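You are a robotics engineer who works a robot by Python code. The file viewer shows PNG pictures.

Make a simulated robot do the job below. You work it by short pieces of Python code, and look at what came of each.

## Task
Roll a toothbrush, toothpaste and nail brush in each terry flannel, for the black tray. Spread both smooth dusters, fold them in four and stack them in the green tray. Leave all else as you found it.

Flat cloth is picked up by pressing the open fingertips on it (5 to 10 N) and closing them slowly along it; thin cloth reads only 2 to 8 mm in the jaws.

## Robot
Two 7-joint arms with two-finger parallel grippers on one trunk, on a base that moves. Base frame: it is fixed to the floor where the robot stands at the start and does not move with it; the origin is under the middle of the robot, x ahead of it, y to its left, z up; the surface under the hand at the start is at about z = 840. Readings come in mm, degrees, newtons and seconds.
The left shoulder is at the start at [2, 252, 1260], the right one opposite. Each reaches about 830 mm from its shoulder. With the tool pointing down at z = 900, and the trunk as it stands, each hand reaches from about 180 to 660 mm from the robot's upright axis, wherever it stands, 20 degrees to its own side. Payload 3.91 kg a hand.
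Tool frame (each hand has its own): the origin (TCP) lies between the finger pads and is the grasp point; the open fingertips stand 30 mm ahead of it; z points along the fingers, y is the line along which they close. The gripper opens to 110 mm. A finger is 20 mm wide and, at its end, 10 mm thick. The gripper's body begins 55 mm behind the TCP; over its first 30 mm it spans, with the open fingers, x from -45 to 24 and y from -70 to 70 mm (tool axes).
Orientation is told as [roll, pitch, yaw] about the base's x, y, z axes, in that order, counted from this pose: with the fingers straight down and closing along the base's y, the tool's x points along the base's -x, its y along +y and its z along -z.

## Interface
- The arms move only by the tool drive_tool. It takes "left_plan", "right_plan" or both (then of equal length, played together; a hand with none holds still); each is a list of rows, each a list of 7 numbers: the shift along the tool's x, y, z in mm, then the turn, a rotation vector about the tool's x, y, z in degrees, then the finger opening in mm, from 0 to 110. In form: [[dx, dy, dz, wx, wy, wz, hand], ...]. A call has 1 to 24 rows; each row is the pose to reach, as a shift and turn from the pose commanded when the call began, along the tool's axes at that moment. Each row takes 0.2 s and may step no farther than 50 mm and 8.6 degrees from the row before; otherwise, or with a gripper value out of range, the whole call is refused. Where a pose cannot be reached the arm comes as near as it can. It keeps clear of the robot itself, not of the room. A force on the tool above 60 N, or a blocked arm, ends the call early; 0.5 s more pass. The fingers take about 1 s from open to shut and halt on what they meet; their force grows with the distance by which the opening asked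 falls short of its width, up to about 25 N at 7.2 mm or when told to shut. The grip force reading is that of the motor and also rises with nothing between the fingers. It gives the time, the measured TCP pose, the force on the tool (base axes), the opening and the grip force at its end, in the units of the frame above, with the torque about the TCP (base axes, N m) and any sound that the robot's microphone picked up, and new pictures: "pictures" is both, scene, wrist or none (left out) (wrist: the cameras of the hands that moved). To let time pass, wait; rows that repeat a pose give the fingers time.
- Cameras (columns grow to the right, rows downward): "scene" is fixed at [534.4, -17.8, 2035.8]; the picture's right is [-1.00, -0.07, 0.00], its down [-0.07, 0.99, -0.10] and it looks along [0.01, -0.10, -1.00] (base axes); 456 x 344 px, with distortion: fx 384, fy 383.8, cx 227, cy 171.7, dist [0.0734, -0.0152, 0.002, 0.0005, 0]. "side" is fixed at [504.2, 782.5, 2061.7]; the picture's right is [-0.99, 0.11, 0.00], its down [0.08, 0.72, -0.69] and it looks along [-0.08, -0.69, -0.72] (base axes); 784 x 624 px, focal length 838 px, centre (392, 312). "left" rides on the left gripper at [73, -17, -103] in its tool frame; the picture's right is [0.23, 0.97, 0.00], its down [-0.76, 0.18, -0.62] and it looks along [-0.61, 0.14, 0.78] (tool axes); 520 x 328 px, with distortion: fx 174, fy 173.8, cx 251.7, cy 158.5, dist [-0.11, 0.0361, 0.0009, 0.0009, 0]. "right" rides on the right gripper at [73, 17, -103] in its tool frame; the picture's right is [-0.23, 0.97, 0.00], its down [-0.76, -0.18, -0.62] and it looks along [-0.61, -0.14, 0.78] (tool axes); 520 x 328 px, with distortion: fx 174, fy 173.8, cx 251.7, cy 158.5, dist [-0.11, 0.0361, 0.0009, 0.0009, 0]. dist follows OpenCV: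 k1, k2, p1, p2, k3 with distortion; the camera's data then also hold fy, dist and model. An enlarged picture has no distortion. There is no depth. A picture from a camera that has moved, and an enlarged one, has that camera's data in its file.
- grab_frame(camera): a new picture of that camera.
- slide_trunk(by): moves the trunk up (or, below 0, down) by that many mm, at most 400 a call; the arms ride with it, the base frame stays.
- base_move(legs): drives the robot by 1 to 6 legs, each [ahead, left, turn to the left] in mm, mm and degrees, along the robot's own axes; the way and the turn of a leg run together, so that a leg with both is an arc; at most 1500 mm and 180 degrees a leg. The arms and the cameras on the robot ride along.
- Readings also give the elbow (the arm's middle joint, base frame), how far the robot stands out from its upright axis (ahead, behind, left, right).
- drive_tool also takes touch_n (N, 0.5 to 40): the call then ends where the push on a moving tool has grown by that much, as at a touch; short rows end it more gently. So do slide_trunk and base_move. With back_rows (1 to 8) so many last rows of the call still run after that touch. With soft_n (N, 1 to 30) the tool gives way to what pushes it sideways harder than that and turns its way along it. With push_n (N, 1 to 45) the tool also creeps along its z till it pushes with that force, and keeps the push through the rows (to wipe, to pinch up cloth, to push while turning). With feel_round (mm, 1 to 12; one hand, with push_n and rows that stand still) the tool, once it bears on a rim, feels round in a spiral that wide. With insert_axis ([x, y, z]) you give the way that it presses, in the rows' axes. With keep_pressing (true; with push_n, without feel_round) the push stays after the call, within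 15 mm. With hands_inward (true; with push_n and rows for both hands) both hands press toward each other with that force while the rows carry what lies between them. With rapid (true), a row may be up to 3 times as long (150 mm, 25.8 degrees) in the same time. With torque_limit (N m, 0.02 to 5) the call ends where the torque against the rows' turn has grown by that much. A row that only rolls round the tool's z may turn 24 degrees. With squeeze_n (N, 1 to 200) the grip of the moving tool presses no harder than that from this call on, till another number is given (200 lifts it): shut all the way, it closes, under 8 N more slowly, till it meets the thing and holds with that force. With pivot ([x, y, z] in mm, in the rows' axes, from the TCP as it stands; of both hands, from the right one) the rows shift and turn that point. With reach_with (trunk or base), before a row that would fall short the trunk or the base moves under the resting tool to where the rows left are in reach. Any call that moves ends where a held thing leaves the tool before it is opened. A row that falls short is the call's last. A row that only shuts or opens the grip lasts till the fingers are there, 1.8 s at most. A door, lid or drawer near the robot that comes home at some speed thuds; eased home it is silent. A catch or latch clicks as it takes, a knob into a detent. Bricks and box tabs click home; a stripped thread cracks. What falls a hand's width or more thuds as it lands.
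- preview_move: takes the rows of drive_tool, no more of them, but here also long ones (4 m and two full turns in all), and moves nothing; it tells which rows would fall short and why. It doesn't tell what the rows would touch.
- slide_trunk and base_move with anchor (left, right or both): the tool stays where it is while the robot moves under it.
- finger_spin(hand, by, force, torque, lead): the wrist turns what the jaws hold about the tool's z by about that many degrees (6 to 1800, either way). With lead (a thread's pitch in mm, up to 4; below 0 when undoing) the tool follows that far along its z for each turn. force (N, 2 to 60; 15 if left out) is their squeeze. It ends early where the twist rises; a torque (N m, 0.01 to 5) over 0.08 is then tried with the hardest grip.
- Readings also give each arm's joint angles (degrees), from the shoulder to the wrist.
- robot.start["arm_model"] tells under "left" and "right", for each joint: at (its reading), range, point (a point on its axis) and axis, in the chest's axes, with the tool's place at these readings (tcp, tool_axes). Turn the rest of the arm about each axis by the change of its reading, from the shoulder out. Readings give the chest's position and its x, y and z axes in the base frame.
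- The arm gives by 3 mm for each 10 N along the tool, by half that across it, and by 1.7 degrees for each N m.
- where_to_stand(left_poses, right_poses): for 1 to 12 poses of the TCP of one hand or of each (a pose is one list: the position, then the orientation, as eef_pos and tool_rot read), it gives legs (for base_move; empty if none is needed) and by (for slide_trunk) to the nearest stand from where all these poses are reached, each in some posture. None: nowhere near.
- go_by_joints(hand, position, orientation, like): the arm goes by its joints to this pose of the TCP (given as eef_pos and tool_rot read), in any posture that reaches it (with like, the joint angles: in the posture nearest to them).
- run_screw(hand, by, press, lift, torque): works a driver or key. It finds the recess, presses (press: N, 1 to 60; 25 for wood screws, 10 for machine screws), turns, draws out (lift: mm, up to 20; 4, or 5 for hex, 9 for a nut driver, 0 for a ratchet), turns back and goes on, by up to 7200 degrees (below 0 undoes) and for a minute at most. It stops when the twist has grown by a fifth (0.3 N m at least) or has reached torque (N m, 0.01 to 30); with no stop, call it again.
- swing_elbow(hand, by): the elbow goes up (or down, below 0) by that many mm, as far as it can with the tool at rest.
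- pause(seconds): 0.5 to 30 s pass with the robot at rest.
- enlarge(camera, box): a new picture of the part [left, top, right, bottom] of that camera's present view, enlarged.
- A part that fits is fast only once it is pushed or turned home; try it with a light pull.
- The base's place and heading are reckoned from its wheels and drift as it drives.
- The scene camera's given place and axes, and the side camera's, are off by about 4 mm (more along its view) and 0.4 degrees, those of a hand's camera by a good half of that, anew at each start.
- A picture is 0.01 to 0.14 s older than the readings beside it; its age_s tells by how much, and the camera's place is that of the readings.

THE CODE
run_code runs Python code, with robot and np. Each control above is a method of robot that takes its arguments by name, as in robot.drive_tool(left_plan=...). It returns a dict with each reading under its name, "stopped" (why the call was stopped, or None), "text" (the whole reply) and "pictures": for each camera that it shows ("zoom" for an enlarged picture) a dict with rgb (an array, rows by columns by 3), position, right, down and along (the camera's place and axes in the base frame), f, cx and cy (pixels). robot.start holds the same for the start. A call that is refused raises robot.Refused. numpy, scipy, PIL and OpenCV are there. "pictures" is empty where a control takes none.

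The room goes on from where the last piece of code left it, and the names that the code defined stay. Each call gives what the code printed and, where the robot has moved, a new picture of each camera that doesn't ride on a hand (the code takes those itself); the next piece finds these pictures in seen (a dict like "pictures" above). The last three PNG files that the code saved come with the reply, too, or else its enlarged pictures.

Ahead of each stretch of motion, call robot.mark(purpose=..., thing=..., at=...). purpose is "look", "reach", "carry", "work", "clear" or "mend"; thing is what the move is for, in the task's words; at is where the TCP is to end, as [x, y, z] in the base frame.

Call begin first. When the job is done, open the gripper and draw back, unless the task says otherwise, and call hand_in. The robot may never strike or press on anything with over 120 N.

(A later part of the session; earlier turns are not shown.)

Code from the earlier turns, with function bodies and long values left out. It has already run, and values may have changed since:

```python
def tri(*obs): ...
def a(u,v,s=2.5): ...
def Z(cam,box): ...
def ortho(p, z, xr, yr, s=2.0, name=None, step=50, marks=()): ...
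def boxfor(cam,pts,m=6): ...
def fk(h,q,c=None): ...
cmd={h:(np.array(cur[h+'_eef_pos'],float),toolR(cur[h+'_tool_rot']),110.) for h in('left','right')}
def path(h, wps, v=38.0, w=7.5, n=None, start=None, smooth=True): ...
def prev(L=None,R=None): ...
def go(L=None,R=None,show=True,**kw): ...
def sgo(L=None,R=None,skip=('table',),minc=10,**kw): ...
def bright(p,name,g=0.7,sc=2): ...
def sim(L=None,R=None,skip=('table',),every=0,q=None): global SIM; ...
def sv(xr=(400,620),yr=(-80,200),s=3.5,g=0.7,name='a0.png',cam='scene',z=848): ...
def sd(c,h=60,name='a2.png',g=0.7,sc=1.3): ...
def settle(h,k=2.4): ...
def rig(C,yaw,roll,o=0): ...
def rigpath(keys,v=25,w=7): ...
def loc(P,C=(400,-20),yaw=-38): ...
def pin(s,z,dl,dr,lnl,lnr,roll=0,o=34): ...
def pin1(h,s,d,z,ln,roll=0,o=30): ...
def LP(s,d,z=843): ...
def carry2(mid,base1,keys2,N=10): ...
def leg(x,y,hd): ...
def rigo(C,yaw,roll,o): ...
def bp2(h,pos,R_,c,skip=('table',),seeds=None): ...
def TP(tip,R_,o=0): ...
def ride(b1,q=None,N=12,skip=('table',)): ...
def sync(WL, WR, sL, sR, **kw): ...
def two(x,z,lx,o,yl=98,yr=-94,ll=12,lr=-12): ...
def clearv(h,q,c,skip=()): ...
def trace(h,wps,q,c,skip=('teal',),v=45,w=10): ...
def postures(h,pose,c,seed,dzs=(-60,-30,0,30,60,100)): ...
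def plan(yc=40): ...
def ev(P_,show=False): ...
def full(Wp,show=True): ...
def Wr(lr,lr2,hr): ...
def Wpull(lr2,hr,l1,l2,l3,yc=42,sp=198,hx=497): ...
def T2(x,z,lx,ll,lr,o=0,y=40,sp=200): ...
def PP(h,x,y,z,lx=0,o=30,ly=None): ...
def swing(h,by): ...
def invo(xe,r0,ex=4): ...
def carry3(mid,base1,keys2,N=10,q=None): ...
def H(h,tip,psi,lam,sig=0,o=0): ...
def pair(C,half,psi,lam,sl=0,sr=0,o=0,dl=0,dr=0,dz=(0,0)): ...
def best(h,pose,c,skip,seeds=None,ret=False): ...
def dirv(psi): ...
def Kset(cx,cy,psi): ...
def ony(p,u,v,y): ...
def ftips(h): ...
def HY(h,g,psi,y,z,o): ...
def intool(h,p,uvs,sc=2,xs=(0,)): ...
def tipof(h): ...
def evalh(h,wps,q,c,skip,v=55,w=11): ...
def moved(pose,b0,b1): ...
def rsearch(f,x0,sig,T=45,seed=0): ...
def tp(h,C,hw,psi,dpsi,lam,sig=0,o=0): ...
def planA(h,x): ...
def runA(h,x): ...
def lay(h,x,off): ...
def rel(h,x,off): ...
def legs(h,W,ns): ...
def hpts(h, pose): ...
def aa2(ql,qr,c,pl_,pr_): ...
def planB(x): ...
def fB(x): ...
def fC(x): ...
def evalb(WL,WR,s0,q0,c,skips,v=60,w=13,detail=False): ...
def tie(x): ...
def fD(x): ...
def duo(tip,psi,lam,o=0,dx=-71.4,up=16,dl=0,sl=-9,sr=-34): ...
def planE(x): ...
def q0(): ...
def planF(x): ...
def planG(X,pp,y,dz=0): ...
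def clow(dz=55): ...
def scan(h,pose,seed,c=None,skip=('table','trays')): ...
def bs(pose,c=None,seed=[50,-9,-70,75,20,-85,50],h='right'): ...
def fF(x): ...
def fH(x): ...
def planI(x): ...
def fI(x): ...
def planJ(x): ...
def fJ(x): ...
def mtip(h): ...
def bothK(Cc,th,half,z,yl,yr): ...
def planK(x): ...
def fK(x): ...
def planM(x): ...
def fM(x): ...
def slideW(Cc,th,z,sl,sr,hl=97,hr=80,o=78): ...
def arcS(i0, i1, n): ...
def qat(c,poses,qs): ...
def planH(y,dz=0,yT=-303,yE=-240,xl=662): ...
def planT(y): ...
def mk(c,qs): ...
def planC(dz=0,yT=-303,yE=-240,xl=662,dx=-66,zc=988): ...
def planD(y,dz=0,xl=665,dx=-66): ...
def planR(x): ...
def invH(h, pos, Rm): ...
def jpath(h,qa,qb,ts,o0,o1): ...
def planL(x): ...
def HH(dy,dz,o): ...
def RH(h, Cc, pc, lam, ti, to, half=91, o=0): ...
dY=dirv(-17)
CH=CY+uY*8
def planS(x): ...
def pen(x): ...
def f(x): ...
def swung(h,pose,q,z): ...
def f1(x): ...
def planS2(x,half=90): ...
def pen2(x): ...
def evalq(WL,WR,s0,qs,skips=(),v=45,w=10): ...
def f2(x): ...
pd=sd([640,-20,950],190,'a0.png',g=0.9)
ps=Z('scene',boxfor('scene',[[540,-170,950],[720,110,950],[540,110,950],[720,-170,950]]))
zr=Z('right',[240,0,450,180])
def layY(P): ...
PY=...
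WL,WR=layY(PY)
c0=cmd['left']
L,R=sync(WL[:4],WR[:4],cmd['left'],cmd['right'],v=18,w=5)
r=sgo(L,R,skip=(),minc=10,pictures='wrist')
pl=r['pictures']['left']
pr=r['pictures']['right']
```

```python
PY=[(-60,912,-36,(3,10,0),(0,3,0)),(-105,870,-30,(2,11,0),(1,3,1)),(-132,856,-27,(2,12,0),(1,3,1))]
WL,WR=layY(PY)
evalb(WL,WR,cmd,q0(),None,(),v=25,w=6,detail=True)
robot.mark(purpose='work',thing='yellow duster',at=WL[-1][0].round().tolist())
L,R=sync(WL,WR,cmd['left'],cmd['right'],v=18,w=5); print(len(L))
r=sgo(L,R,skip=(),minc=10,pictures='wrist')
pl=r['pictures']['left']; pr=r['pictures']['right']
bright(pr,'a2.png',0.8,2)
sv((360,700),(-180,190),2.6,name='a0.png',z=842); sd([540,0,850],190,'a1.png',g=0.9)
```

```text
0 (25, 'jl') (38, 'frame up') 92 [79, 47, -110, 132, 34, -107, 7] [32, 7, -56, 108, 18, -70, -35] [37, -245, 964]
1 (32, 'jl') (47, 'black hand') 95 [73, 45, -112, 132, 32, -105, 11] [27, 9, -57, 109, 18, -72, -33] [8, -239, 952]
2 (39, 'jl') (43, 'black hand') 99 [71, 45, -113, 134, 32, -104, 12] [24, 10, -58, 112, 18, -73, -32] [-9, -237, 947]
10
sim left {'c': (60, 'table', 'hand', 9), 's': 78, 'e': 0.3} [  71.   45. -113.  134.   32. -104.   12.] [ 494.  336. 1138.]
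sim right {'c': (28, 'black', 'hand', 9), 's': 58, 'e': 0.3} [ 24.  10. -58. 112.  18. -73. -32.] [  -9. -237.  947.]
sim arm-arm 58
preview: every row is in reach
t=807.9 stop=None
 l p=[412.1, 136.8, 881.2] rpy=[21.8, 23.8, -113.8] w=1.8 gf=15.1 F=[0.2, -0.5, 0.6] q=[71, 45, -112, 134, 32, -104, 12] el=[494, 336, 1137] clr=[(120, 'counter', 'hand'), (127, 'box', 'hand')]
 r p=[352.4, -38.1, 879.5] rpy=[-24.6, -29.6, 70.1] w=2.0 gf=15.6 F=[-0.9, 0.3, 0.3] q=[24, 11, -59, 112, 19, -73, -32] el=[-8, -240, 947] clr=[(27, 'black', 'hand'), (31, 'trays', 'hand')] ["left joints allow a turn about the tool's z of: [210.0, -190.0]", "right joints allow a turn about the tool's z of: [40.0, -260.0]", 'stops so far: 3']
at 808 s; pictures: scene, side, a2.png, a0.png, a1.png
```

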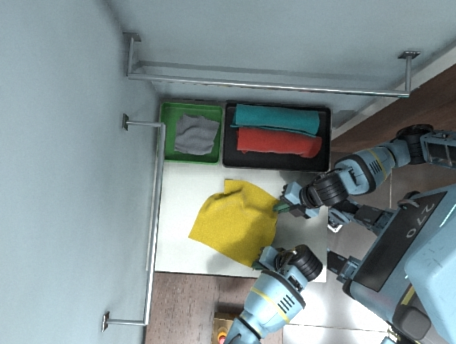

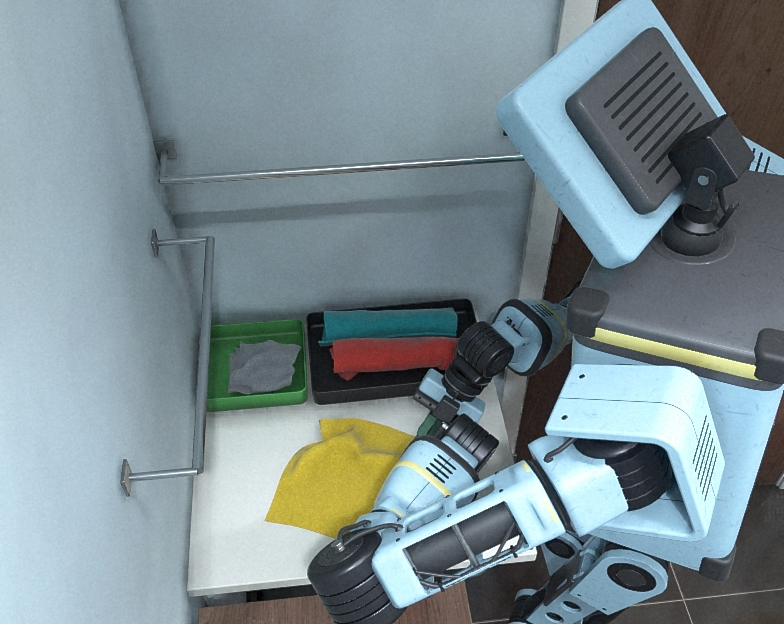

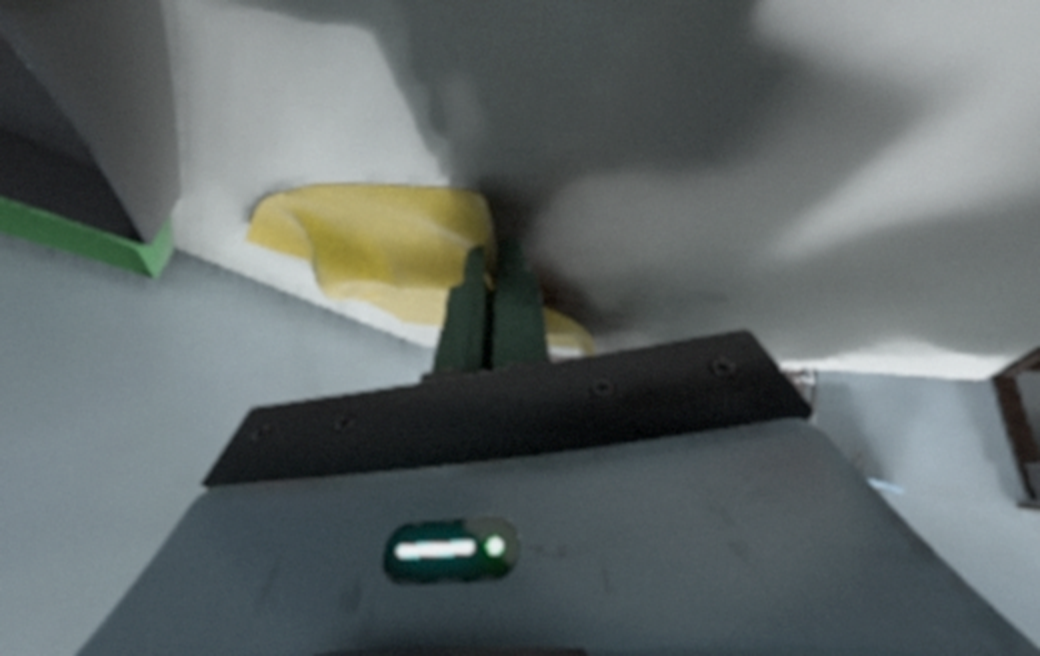

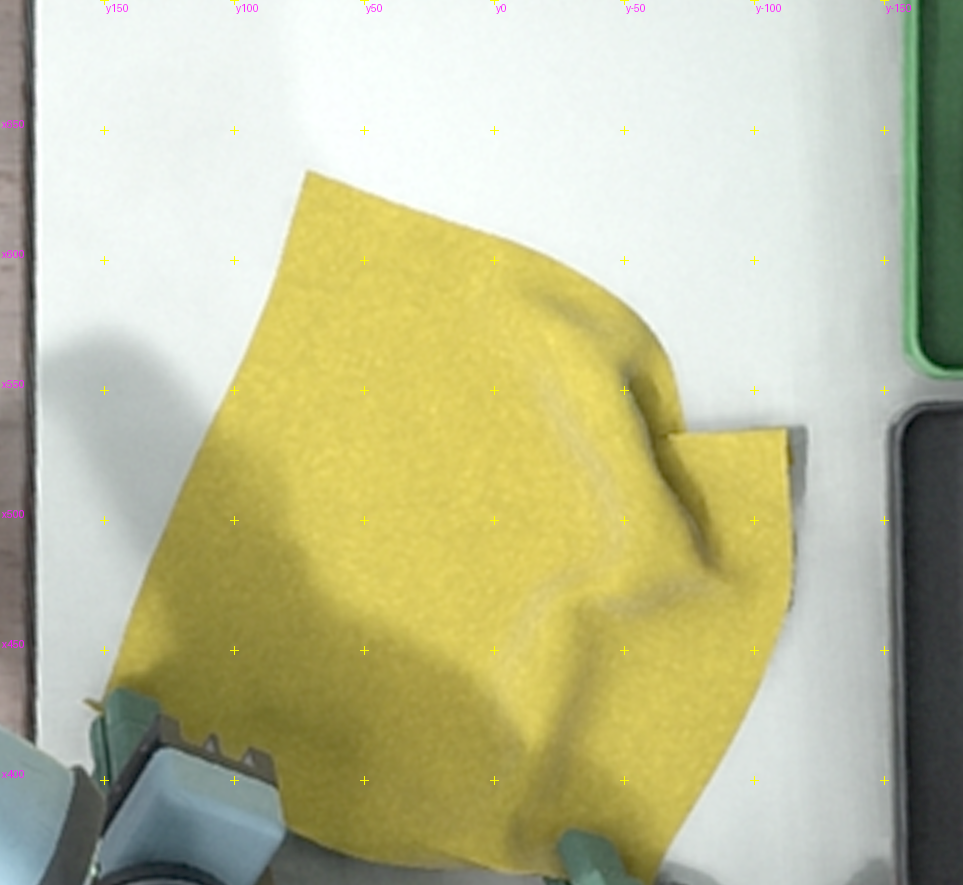

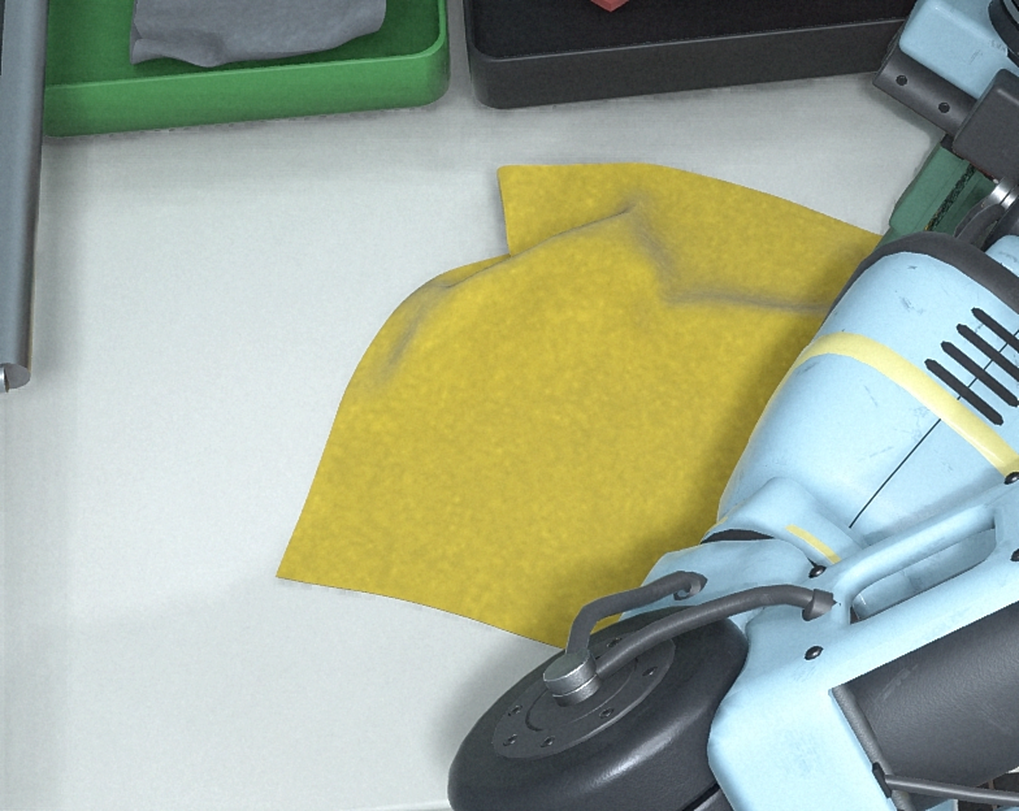

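```python
sd([545,-60,848],75,'a1.png',g=1.3); sv((450,630),(-140,20),5.5,name='a0.png',z=846,g=1.3)
zr=Z('right',[110,75,260,180]); bright(zr,'a2.png',1.2,2)
```

```text
at 808 s; pictures: a1.png, a0.png, a2.png
```

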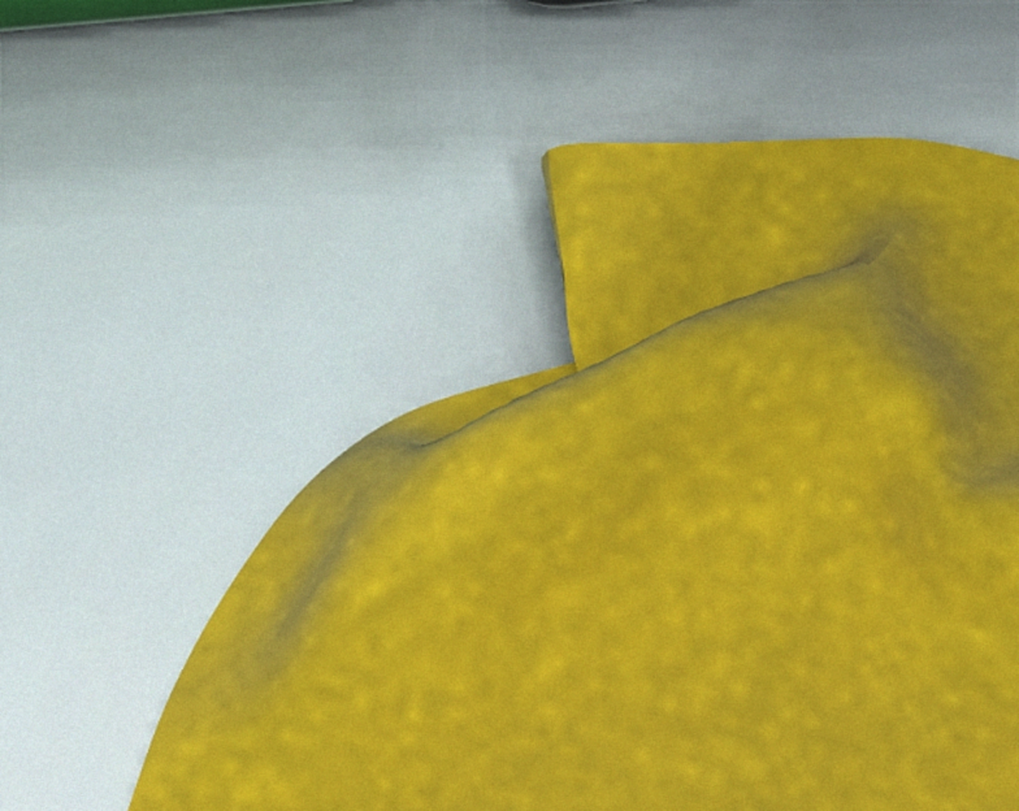

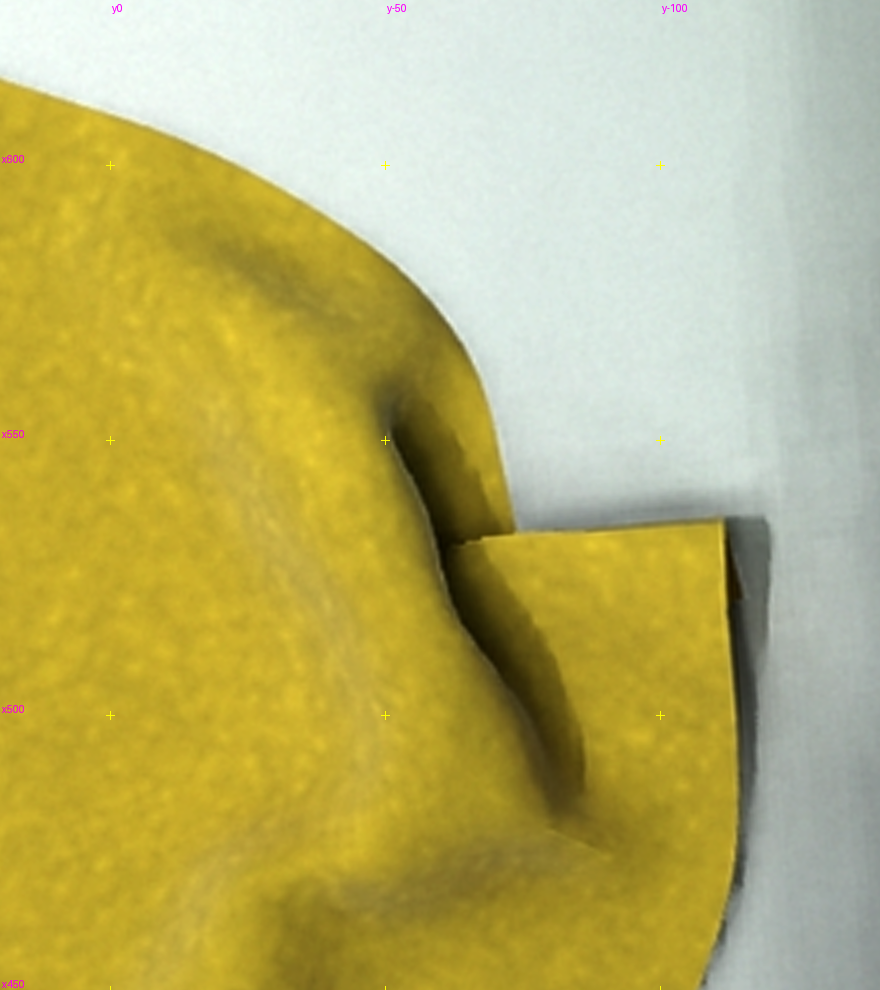

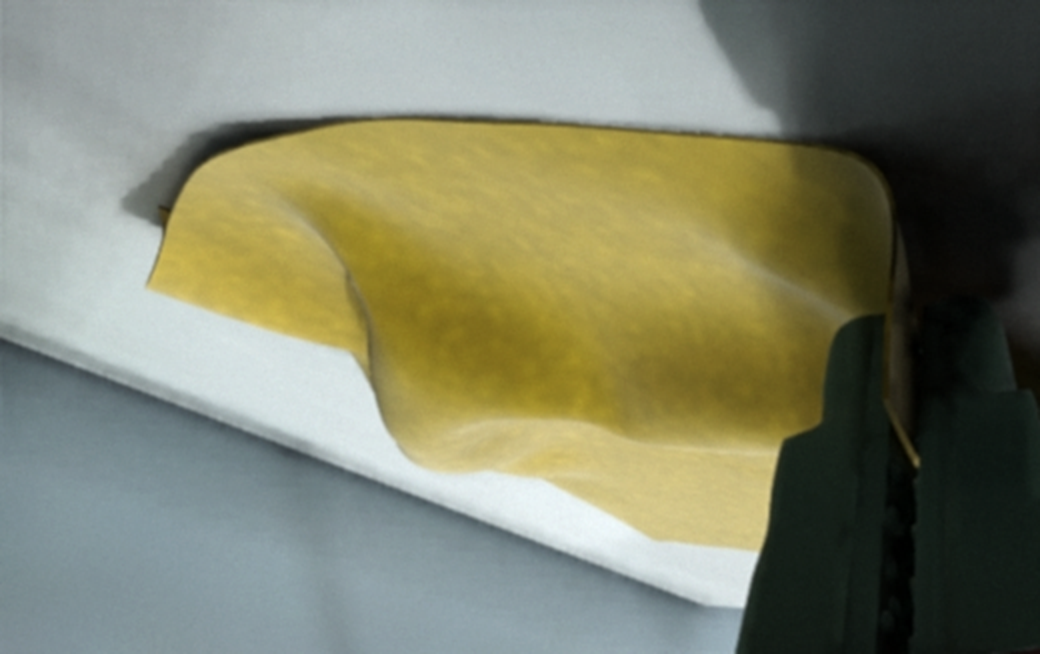

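```python
W0=RH('left',CH+dY*(-156)+[0,0,859],-17,-25,12,0,half=89,o=24)
W=[(cmd['left'][0],cmd['left'][1],24),W0,H('left',[412,135,900],-40,-14,-20,24),H('left',[485,20,915],-65,-5,-12,10),H('left',[523,-101,876],-85,0,-7,0)]
evalb(W,[cmd['right']]*5,cmd,q0(),None,('table',),v=30,w=7,detail=True)
L=[W[0]]+path('left',W[1:2],n=2,start=W[0])+path('left',W[2:],v=36,w=7,start=W0); print(len(L)); print(prev(L,None))
```

```text
0 (39, 'jl') (43, 'black hand') 100 [71, 45, -113, 134, 32, -104, 12] [24, 10, -59, 112, 18, -73, -31] [-8, -239, 947]
1 (27, 'jl') (43, 'black hand') 103 [69, 44, -113, 137, 31, -108, 16] [24, 10, -59, 112, 18, -73, -31] [-8, -239, 947]
2 (7, 'jl') (43, 'black hand') 113 [77, 50, -109, 142, 41, -101, 3] [24, 10, -59, 112, 18, -73, -31] [-8, -239, 947]
3 (22, 'jl') (43, 'black hand') 84 [87, 42, -102, 118, 62, -82, -41] [24, 10, -59, 112, 18, -73, -31] [-8, -239, 947]
4 (54, 'err') (43, 'black hand') 80 [85, 22, -101, 84, 73, -75, -76] [24, 10, -59, 112, 18, -73, -31] [-8, -239, 947]
13
preview: every row is in reach
every row is in reach
at 808 s; pictures: scene, side
```

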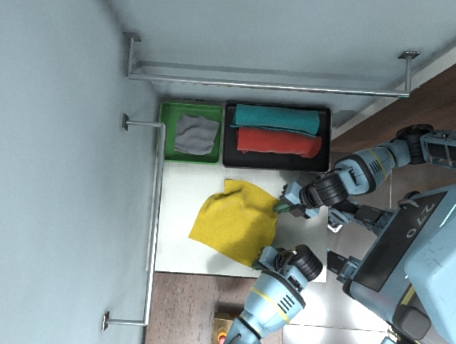

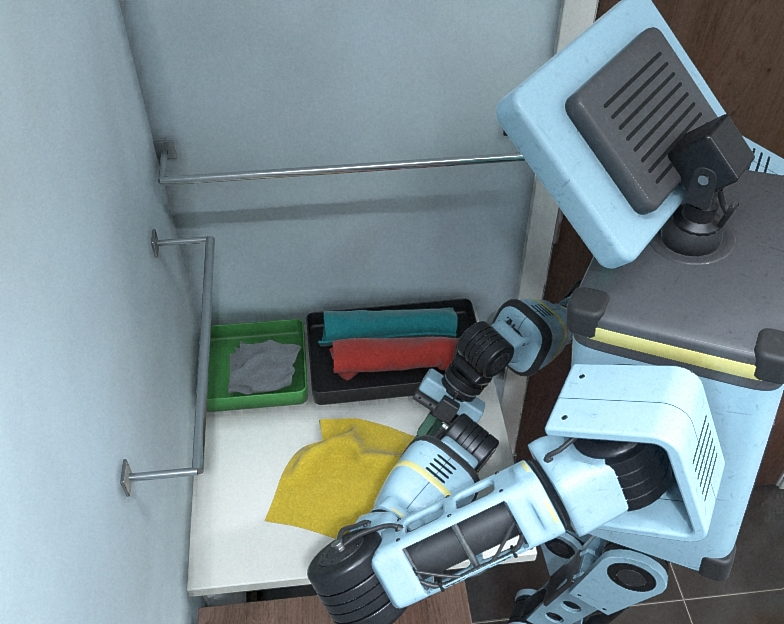

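```python
W=[(cmd['left'][0],cmd['left'][1],24),W0,H('left',[406,136,885],-33,-10,-28,24),H('left',[480,30,912],-62,-3,-14,10),H('left',[523,-101,878],-85,0,-7,0)]
o,q=evalb(W,[cmd['right']]*5,cmd,q0(),None,('table',),v=30,w=7,detail=True)
L=[W[0]]+path('left',W[1:2],n=2,start=W[0])+path('left',W[2:],v=36,w=7,start=W0); print(len(L))
assert o[:,0].min()>15
robot.mark(purpose='mend',thing='yellow duster',at=W[-1][0].round().tolist())
r=sgo(L,None,skip=('table',),minc=10,pictures='wrist')
pl=r['pictures']['left']; bright(pl,'a2.png',1.1,2)
zl=Z('left',[170,60,340,190]); bright(zl,'a1.png',1.2,2)
sv((360,700),(-180,190),2.6,name='a0.png',z=842,g=1)
```

```text
0 (39, 'jl') (43, 'black hand') 100 [71, 45, -113, 134, 32, -104, 12] [24, 10, -59, 112, 18, -73, -31] [-8, -239, 947]
1 (27, 'jl') (43, 'black hand') 103 [69, 44, -113, 137, 31, -108, 16] [24, 10, -59, 112, 18, -73, -31] [-8, -239, 947]
2 (27, 'jl') (43, 'black hand') 82 [77, 40, -110, 134, 51, -108, 12] [24, 10, -59, 112, 18, -73, -31] [-8, -239, 947]
3 (46, 'jl') (43, 'black hand') 77 [88, 41, -104, 119, 62, -85, -37] [24, 10, -59, 112, 18, -73, -31] [-8, -239, 947]
4 (54, 'err') (43, 'black hand') 76 [86, 22, -102, 84, 74, -75, -76] [24, 10, -59, 112, 18, -73, -31] [-8, -239, 947]
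14
sim left {'c': (70, 'black', 'hand', 13), 's': 54, 'e': 0} [  85.   23. -101.   84.   73.  -75.  -76.] [ 504.  191. 1188.]
sim arm-arm 46
preview: every row is in reach
t=811.8 stop=None
 l p=[520.4, -102.2, 907.6] rpy=[0.2, 6.9, -174.7] w=0.0 gf=0.2 F=[0.0, -0.3, 0.2] q=[86, 22, -102, 84, 74, -74, -76] el=[505, 189, 1192] clr=[(69, 'black', 'hand'), (74, 'trays', 'hand')]
 r p=[353.3, -38.4, 879.8] rpy=[-24.6, -29.6, 70.1] w=2.0 gf=15.0 F=[-0.6, 0.2, 0.5] q=[24, 10, -59, 112, 19, -73, -32] el=[-8, -240, 947] clr=[(27, 'black', 'hand'), (32, 'trays', 'hand')] ["left joints allow a turn about the tool's z of: [90.0, -300.0]", 'stops so far: 3']
at 812 s; pictures: scene, side, a2.png, a1.png, a0.png
```

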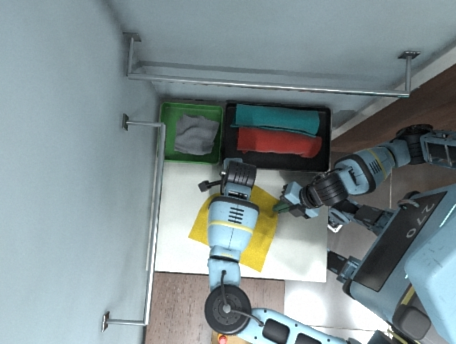

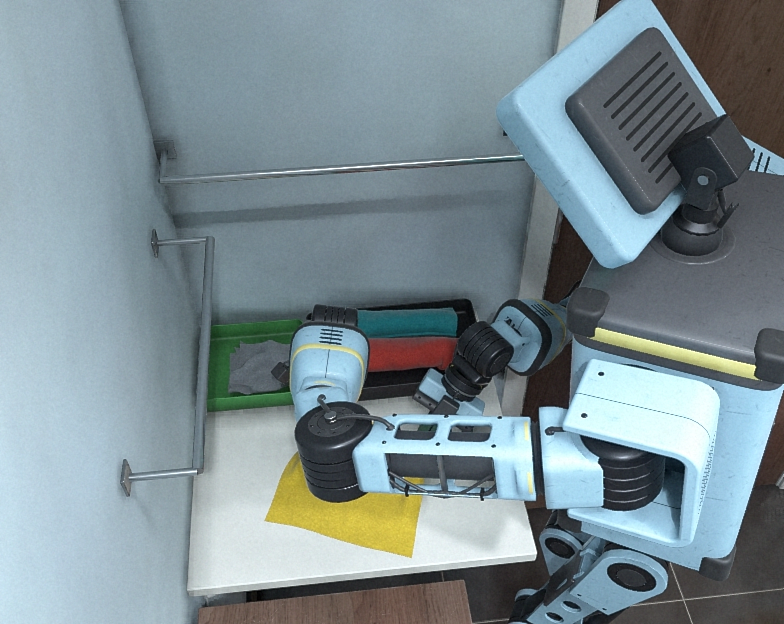

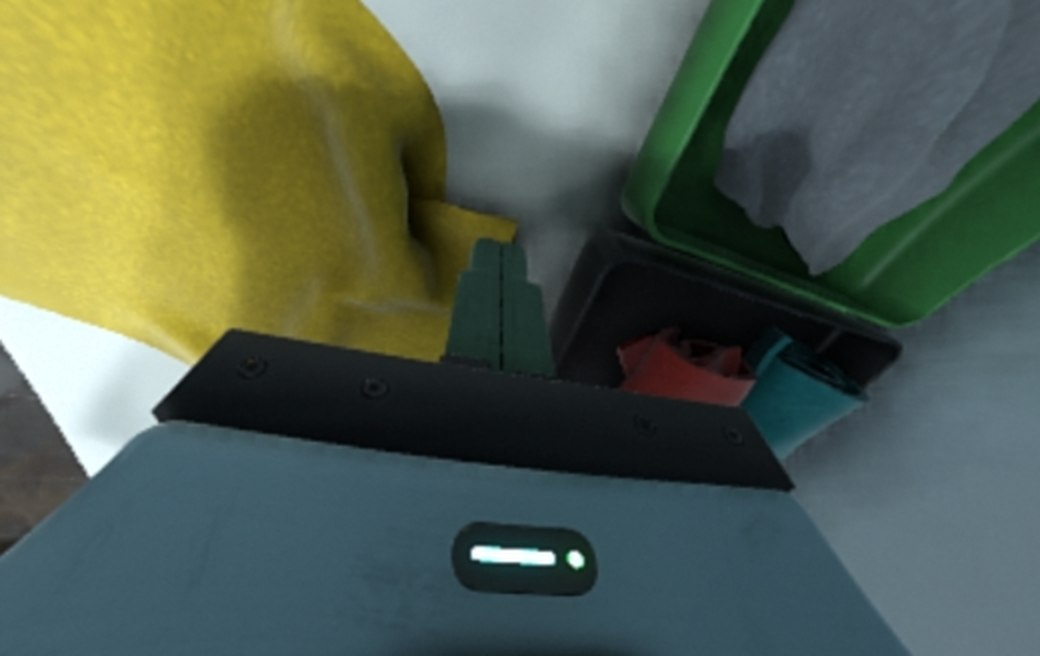

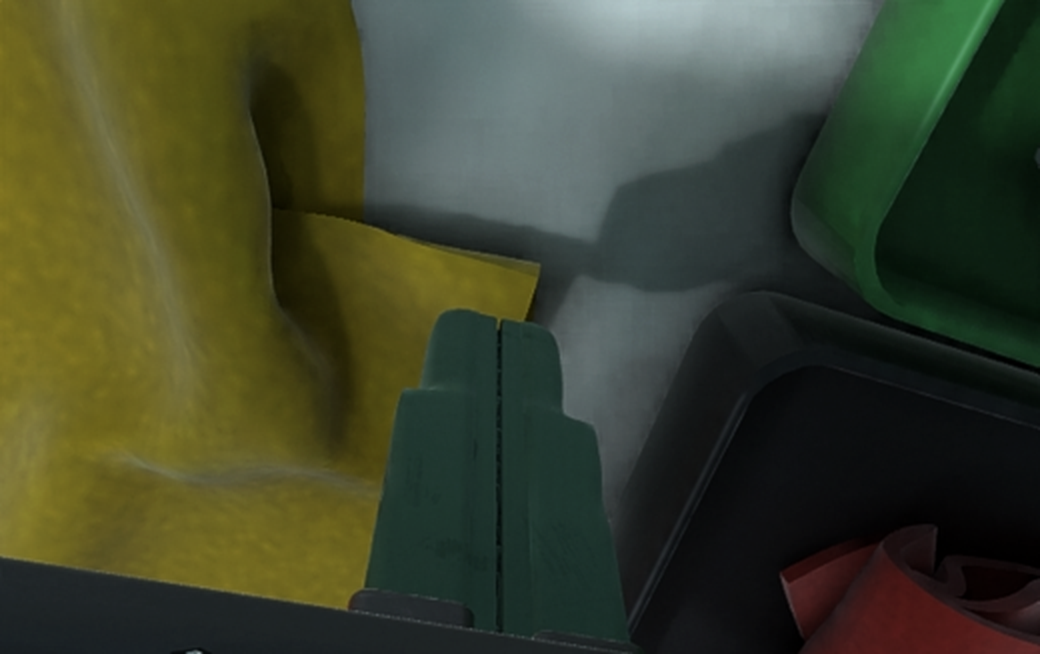

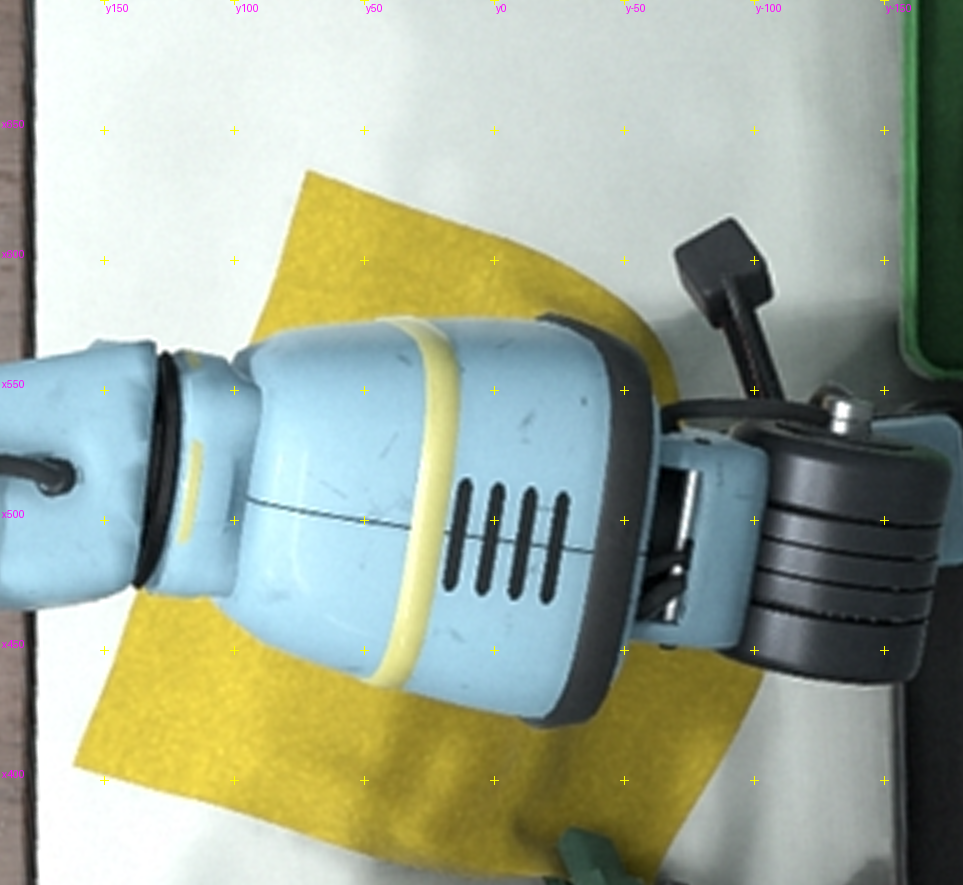

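```python
robot.mark(purpose='work',thing='yellow duster',at=[545,-131,872])
P0=H('left',[522,-101,845],-85,0,-5,0)
r=go(path('left',[P0],n=3),None,show=False)
P1=H('left',[547,-131,845],-85,0,-5,0)
r=go([P0]*2+path('left',[P1],n=6,start=P0),None,push_n=4,pictures='wrist')
print(mtip('left'))
pl=r['pictures']['left']; bright(pl,'a2.png',1.1,2)
ortho(pl,842,(440,660),(-170,100),3.5,'a1.png',25)
sv((330,670),(-180,190),2.6,name='a0.png',z=842,g=1)
```

```text
t=814.9 stop=None
 l p=[545.8, -131.8, 871.4] rpy=[-0.1, 4.7, -174.7] w=0.0 gf=0.4 F=[-1.3, 1.0, 2.7] q=[82, 15, -101, 66, 77, -71, -86] el=[486, 153, 1166] clr=[(31, 'black', 'hand'), (36, 'trays', 'hand')]
 r p=[353.4, -38.3, 879.8] rpy=[-24.7, -29.6, 70.1] w=2.2 gf=16.0 F=[1.0, -0.4, 0.2] q=[24, 10, -59, 112, 19, -73, -32] el=[-8, -240, 947] clr=[(28, 'black', 'hand'), (32, 'trays', 'hand')] ["left joints allow a turn about the tool's z of: [80.0, -300.0]", 'stops so far: 3']
[ 548.24280567 -131.5208031   841.50092393]
at 815 s; pictures: scene, side, a2.png, a1.png, a0.png
```

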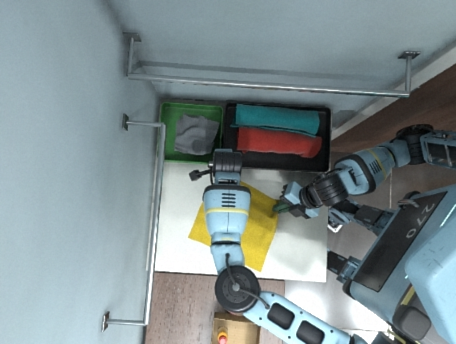

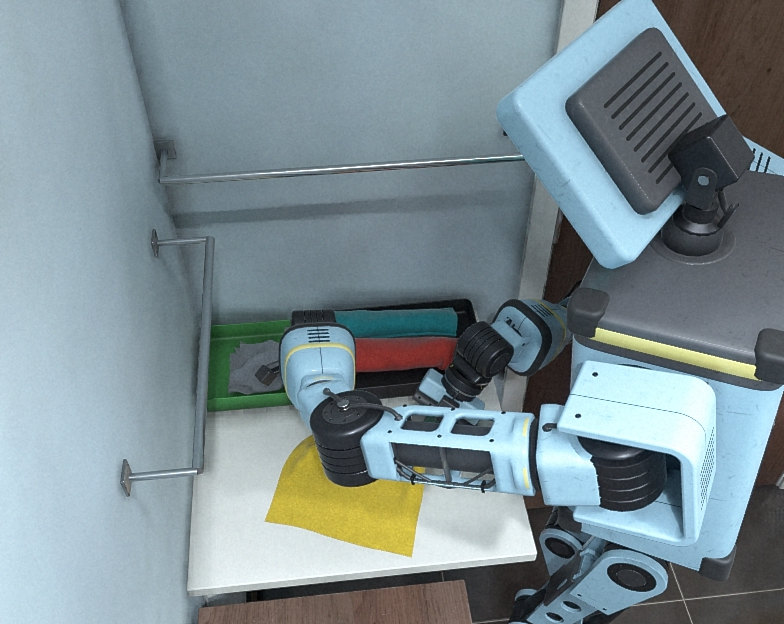

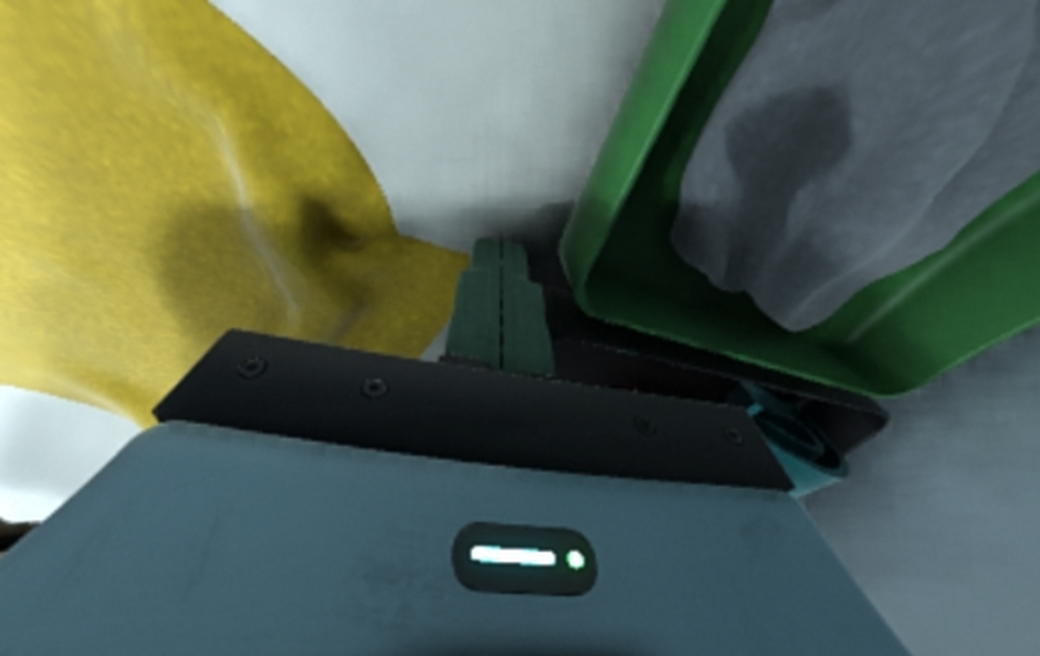

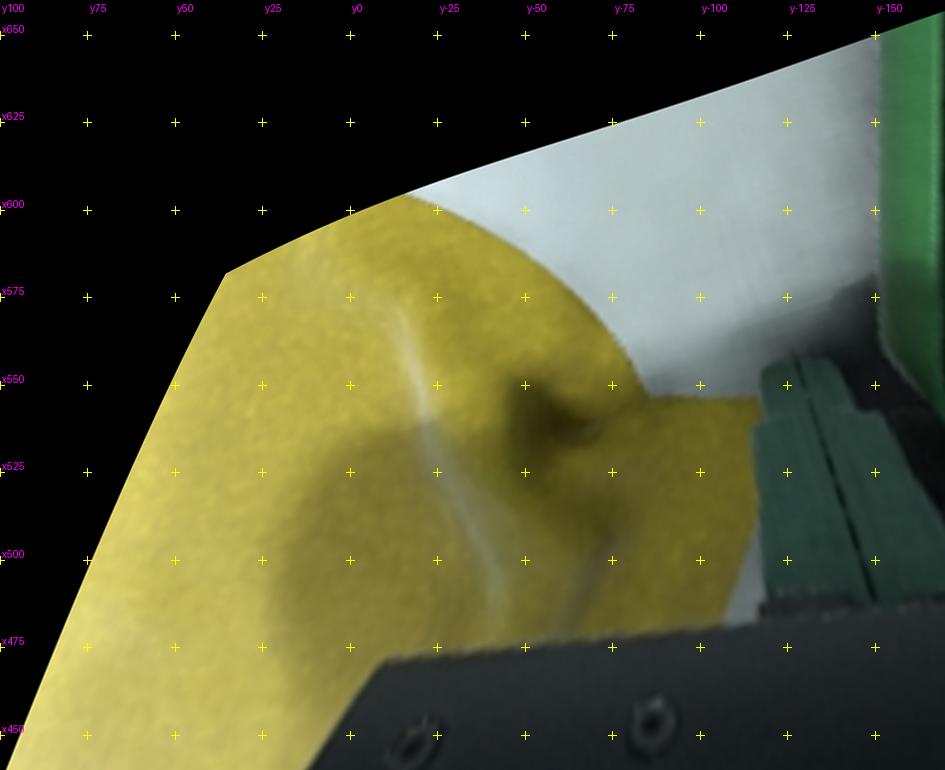

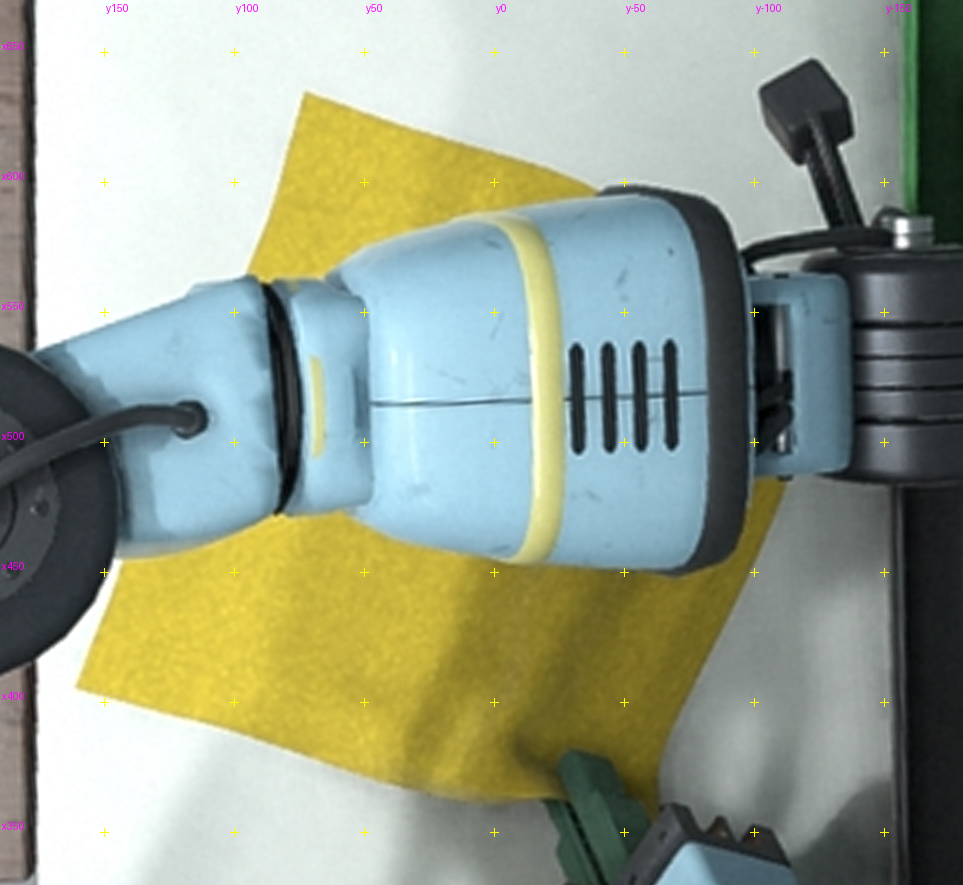

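```python
settle('left')
eR=RH('right',np.array([331,-20,855.])+dirv(69)*89,-21,-26,3,1,half=89); print(invH('right',*eR[:2]))
eL=H('left',[535,-105,885],-85,0,-7,0)
evalb([eL],[eR],cmd,q0(),None,('table',),v=20,w=5,detail=True)
robot.mark(purpose='work',thing='yellow duster',at=eR[0].round().tolist())
L=legs('left',[H('left',[547,-129,862],-85,0,-5,0),eL],[2,3]); R=path('right',[eR],n=5)
r=sgo(L,R,skip=('table',),minc=10,pictures='wrist')
pl=r['pictures']['left']; bright(pl,'a2.png',1.1,2)
ortho(pl,842,(440,660),(-170,100),3.5,'a1.png',25)
sv((300,670),(-180,190),2.6,name='a0.png',z=842,g=1)
```

```text
(array([331., -20., 855.]), array([-37., -21., -32.]))
0 (54, 'err') (18, 'self') 133 [86, 22, -101, 82, 75, -75, -78] [18, 12, -60, 119, 11, -75, -26] [-43, -230, 938]
sim left {'c': (41, 'black', 'hand', 0), 's': 174, 'e': 0.3} [  86.   22. -101.   82.   75.  -75.  -78.] [ 505.  188. 1193.]
sim right {'c': (30, 'black', 'hand', 0), 's': 23, 'e': 0.2} [ 18.  12. -60. 119.  11. -75. -26.] [ -43. -230.  938.]
sim arm-arm 130
preview: every row is in reach
t=816.7 stop=None
 l p=[531.5, -105.3, 914.9] rpy=[0.1, 7.3, -175.1] w=0.0 gf=0.0 F=[0.2, -0.5, -0.4] q=[86, 22, -100, 82, 74, -75, -78] el=[505, 189, 1192] clr=[(76, 'black', 'hand'), (81, 'trays', 'hand')]
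 r p=[313.0, -28.4, 879.4] rpy=[-24.8, -29.6, 66.1] w=2.0 gf=15.0 F=[-0.3, 0.2, 0.2] q=[18, 13, -60, 119, 10, -75, -26] el=[-44, -231, 938] clr=[(38, 'black', 'hand'), (42, 'trays', 'hand')] ["left joints allow a turn about the tool's z of: [90.0, -300.0]", "right joints allow a turn about the tool's z of: [30.0, -260.0]", 'stops so far: 3']
at 817 s; pictures: scene, side, a2.png, a1.png, a0.png
```

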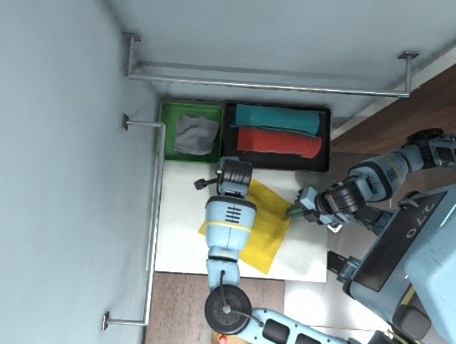

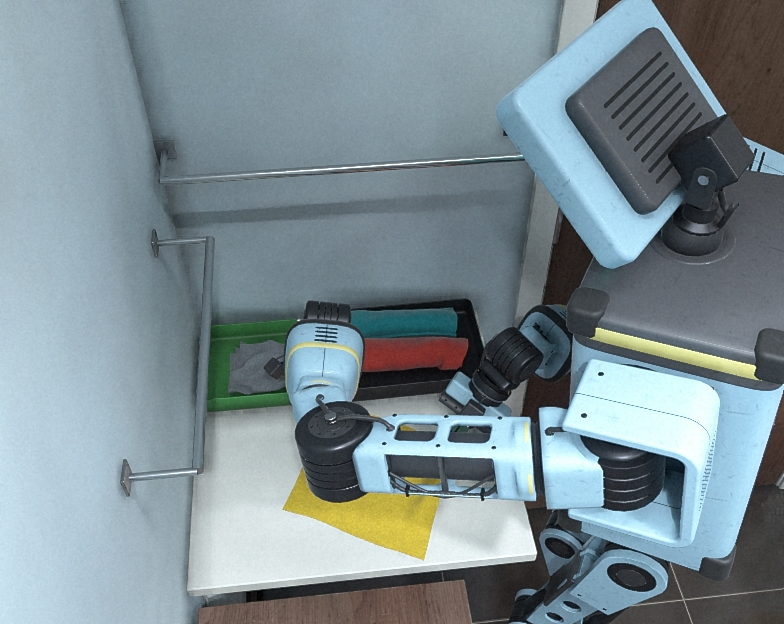

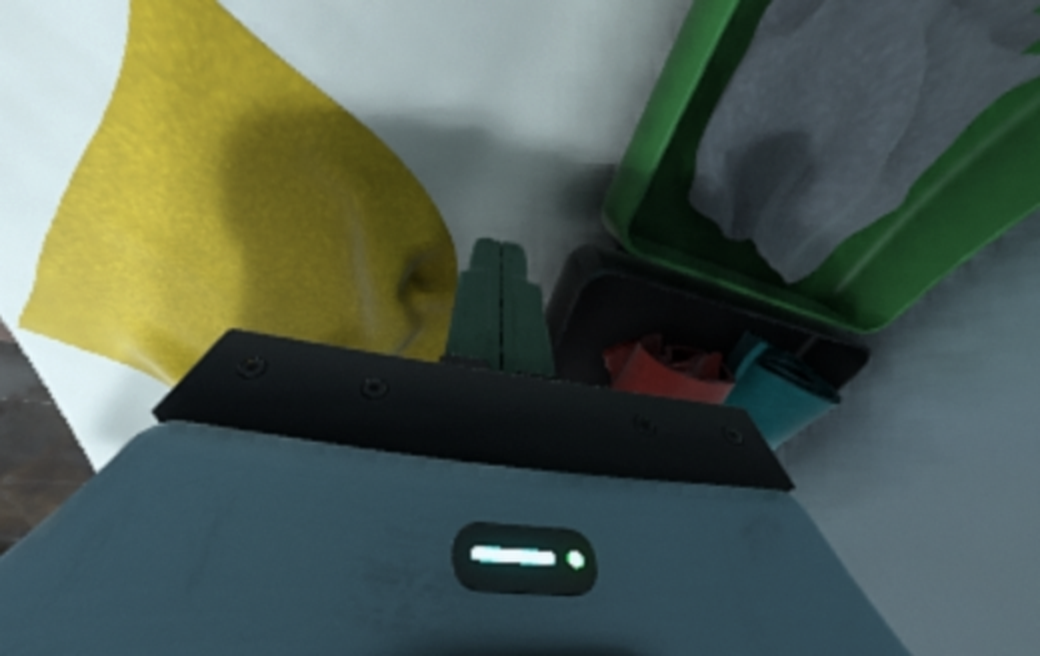

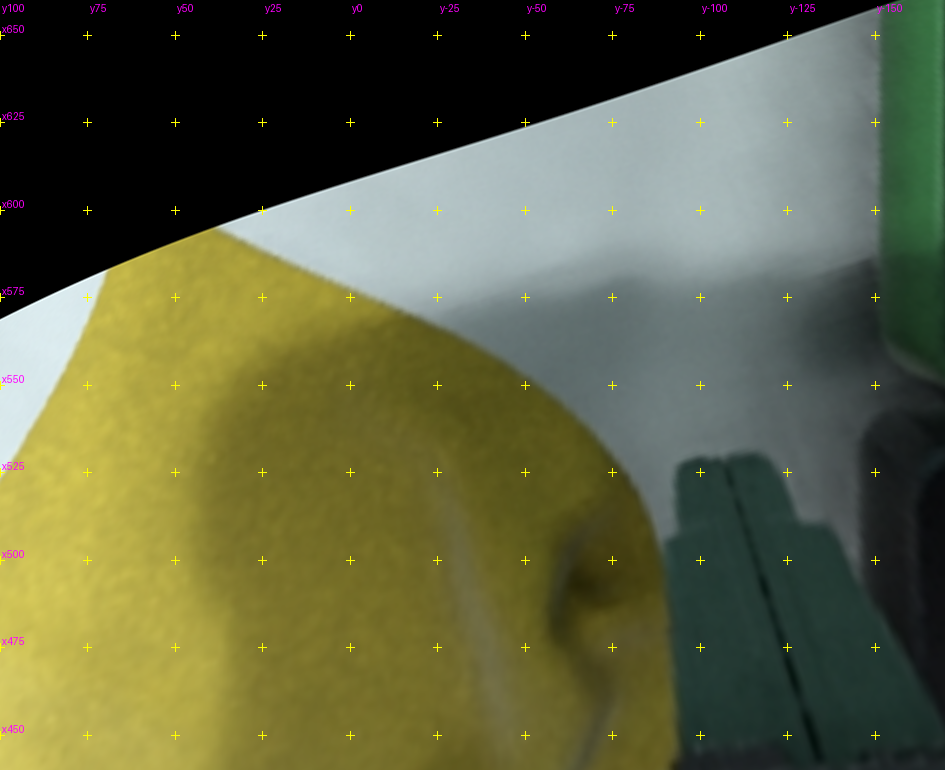

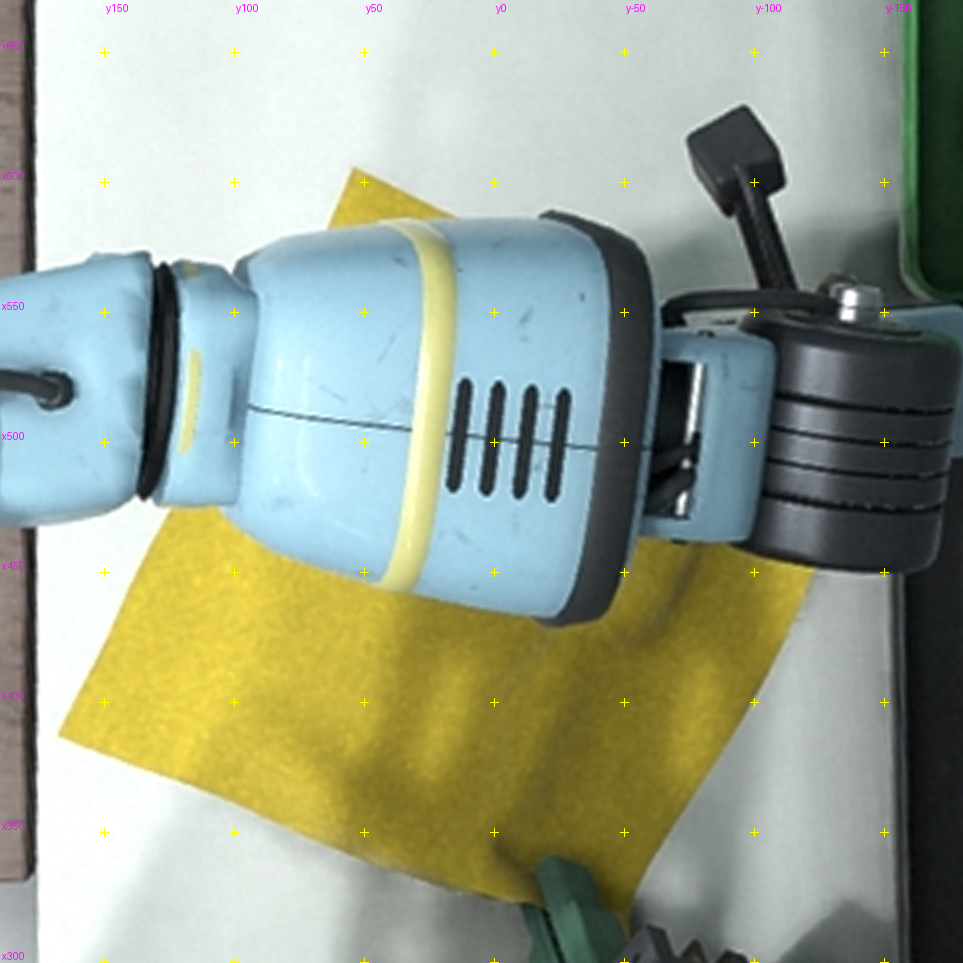

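```python
pr=r['pictures']['right']; bright(pr,'a2.png',1.0,2)
zr=Z('right',[110,75,260,180]); bright(zr,'a1.png',1.2,2)
ortho(pr,842,(300,600),(-170,100),3.2,'a0.png',25)
```

```text
at 817 s; pictures: a2.png, a1.png, a0.png
```

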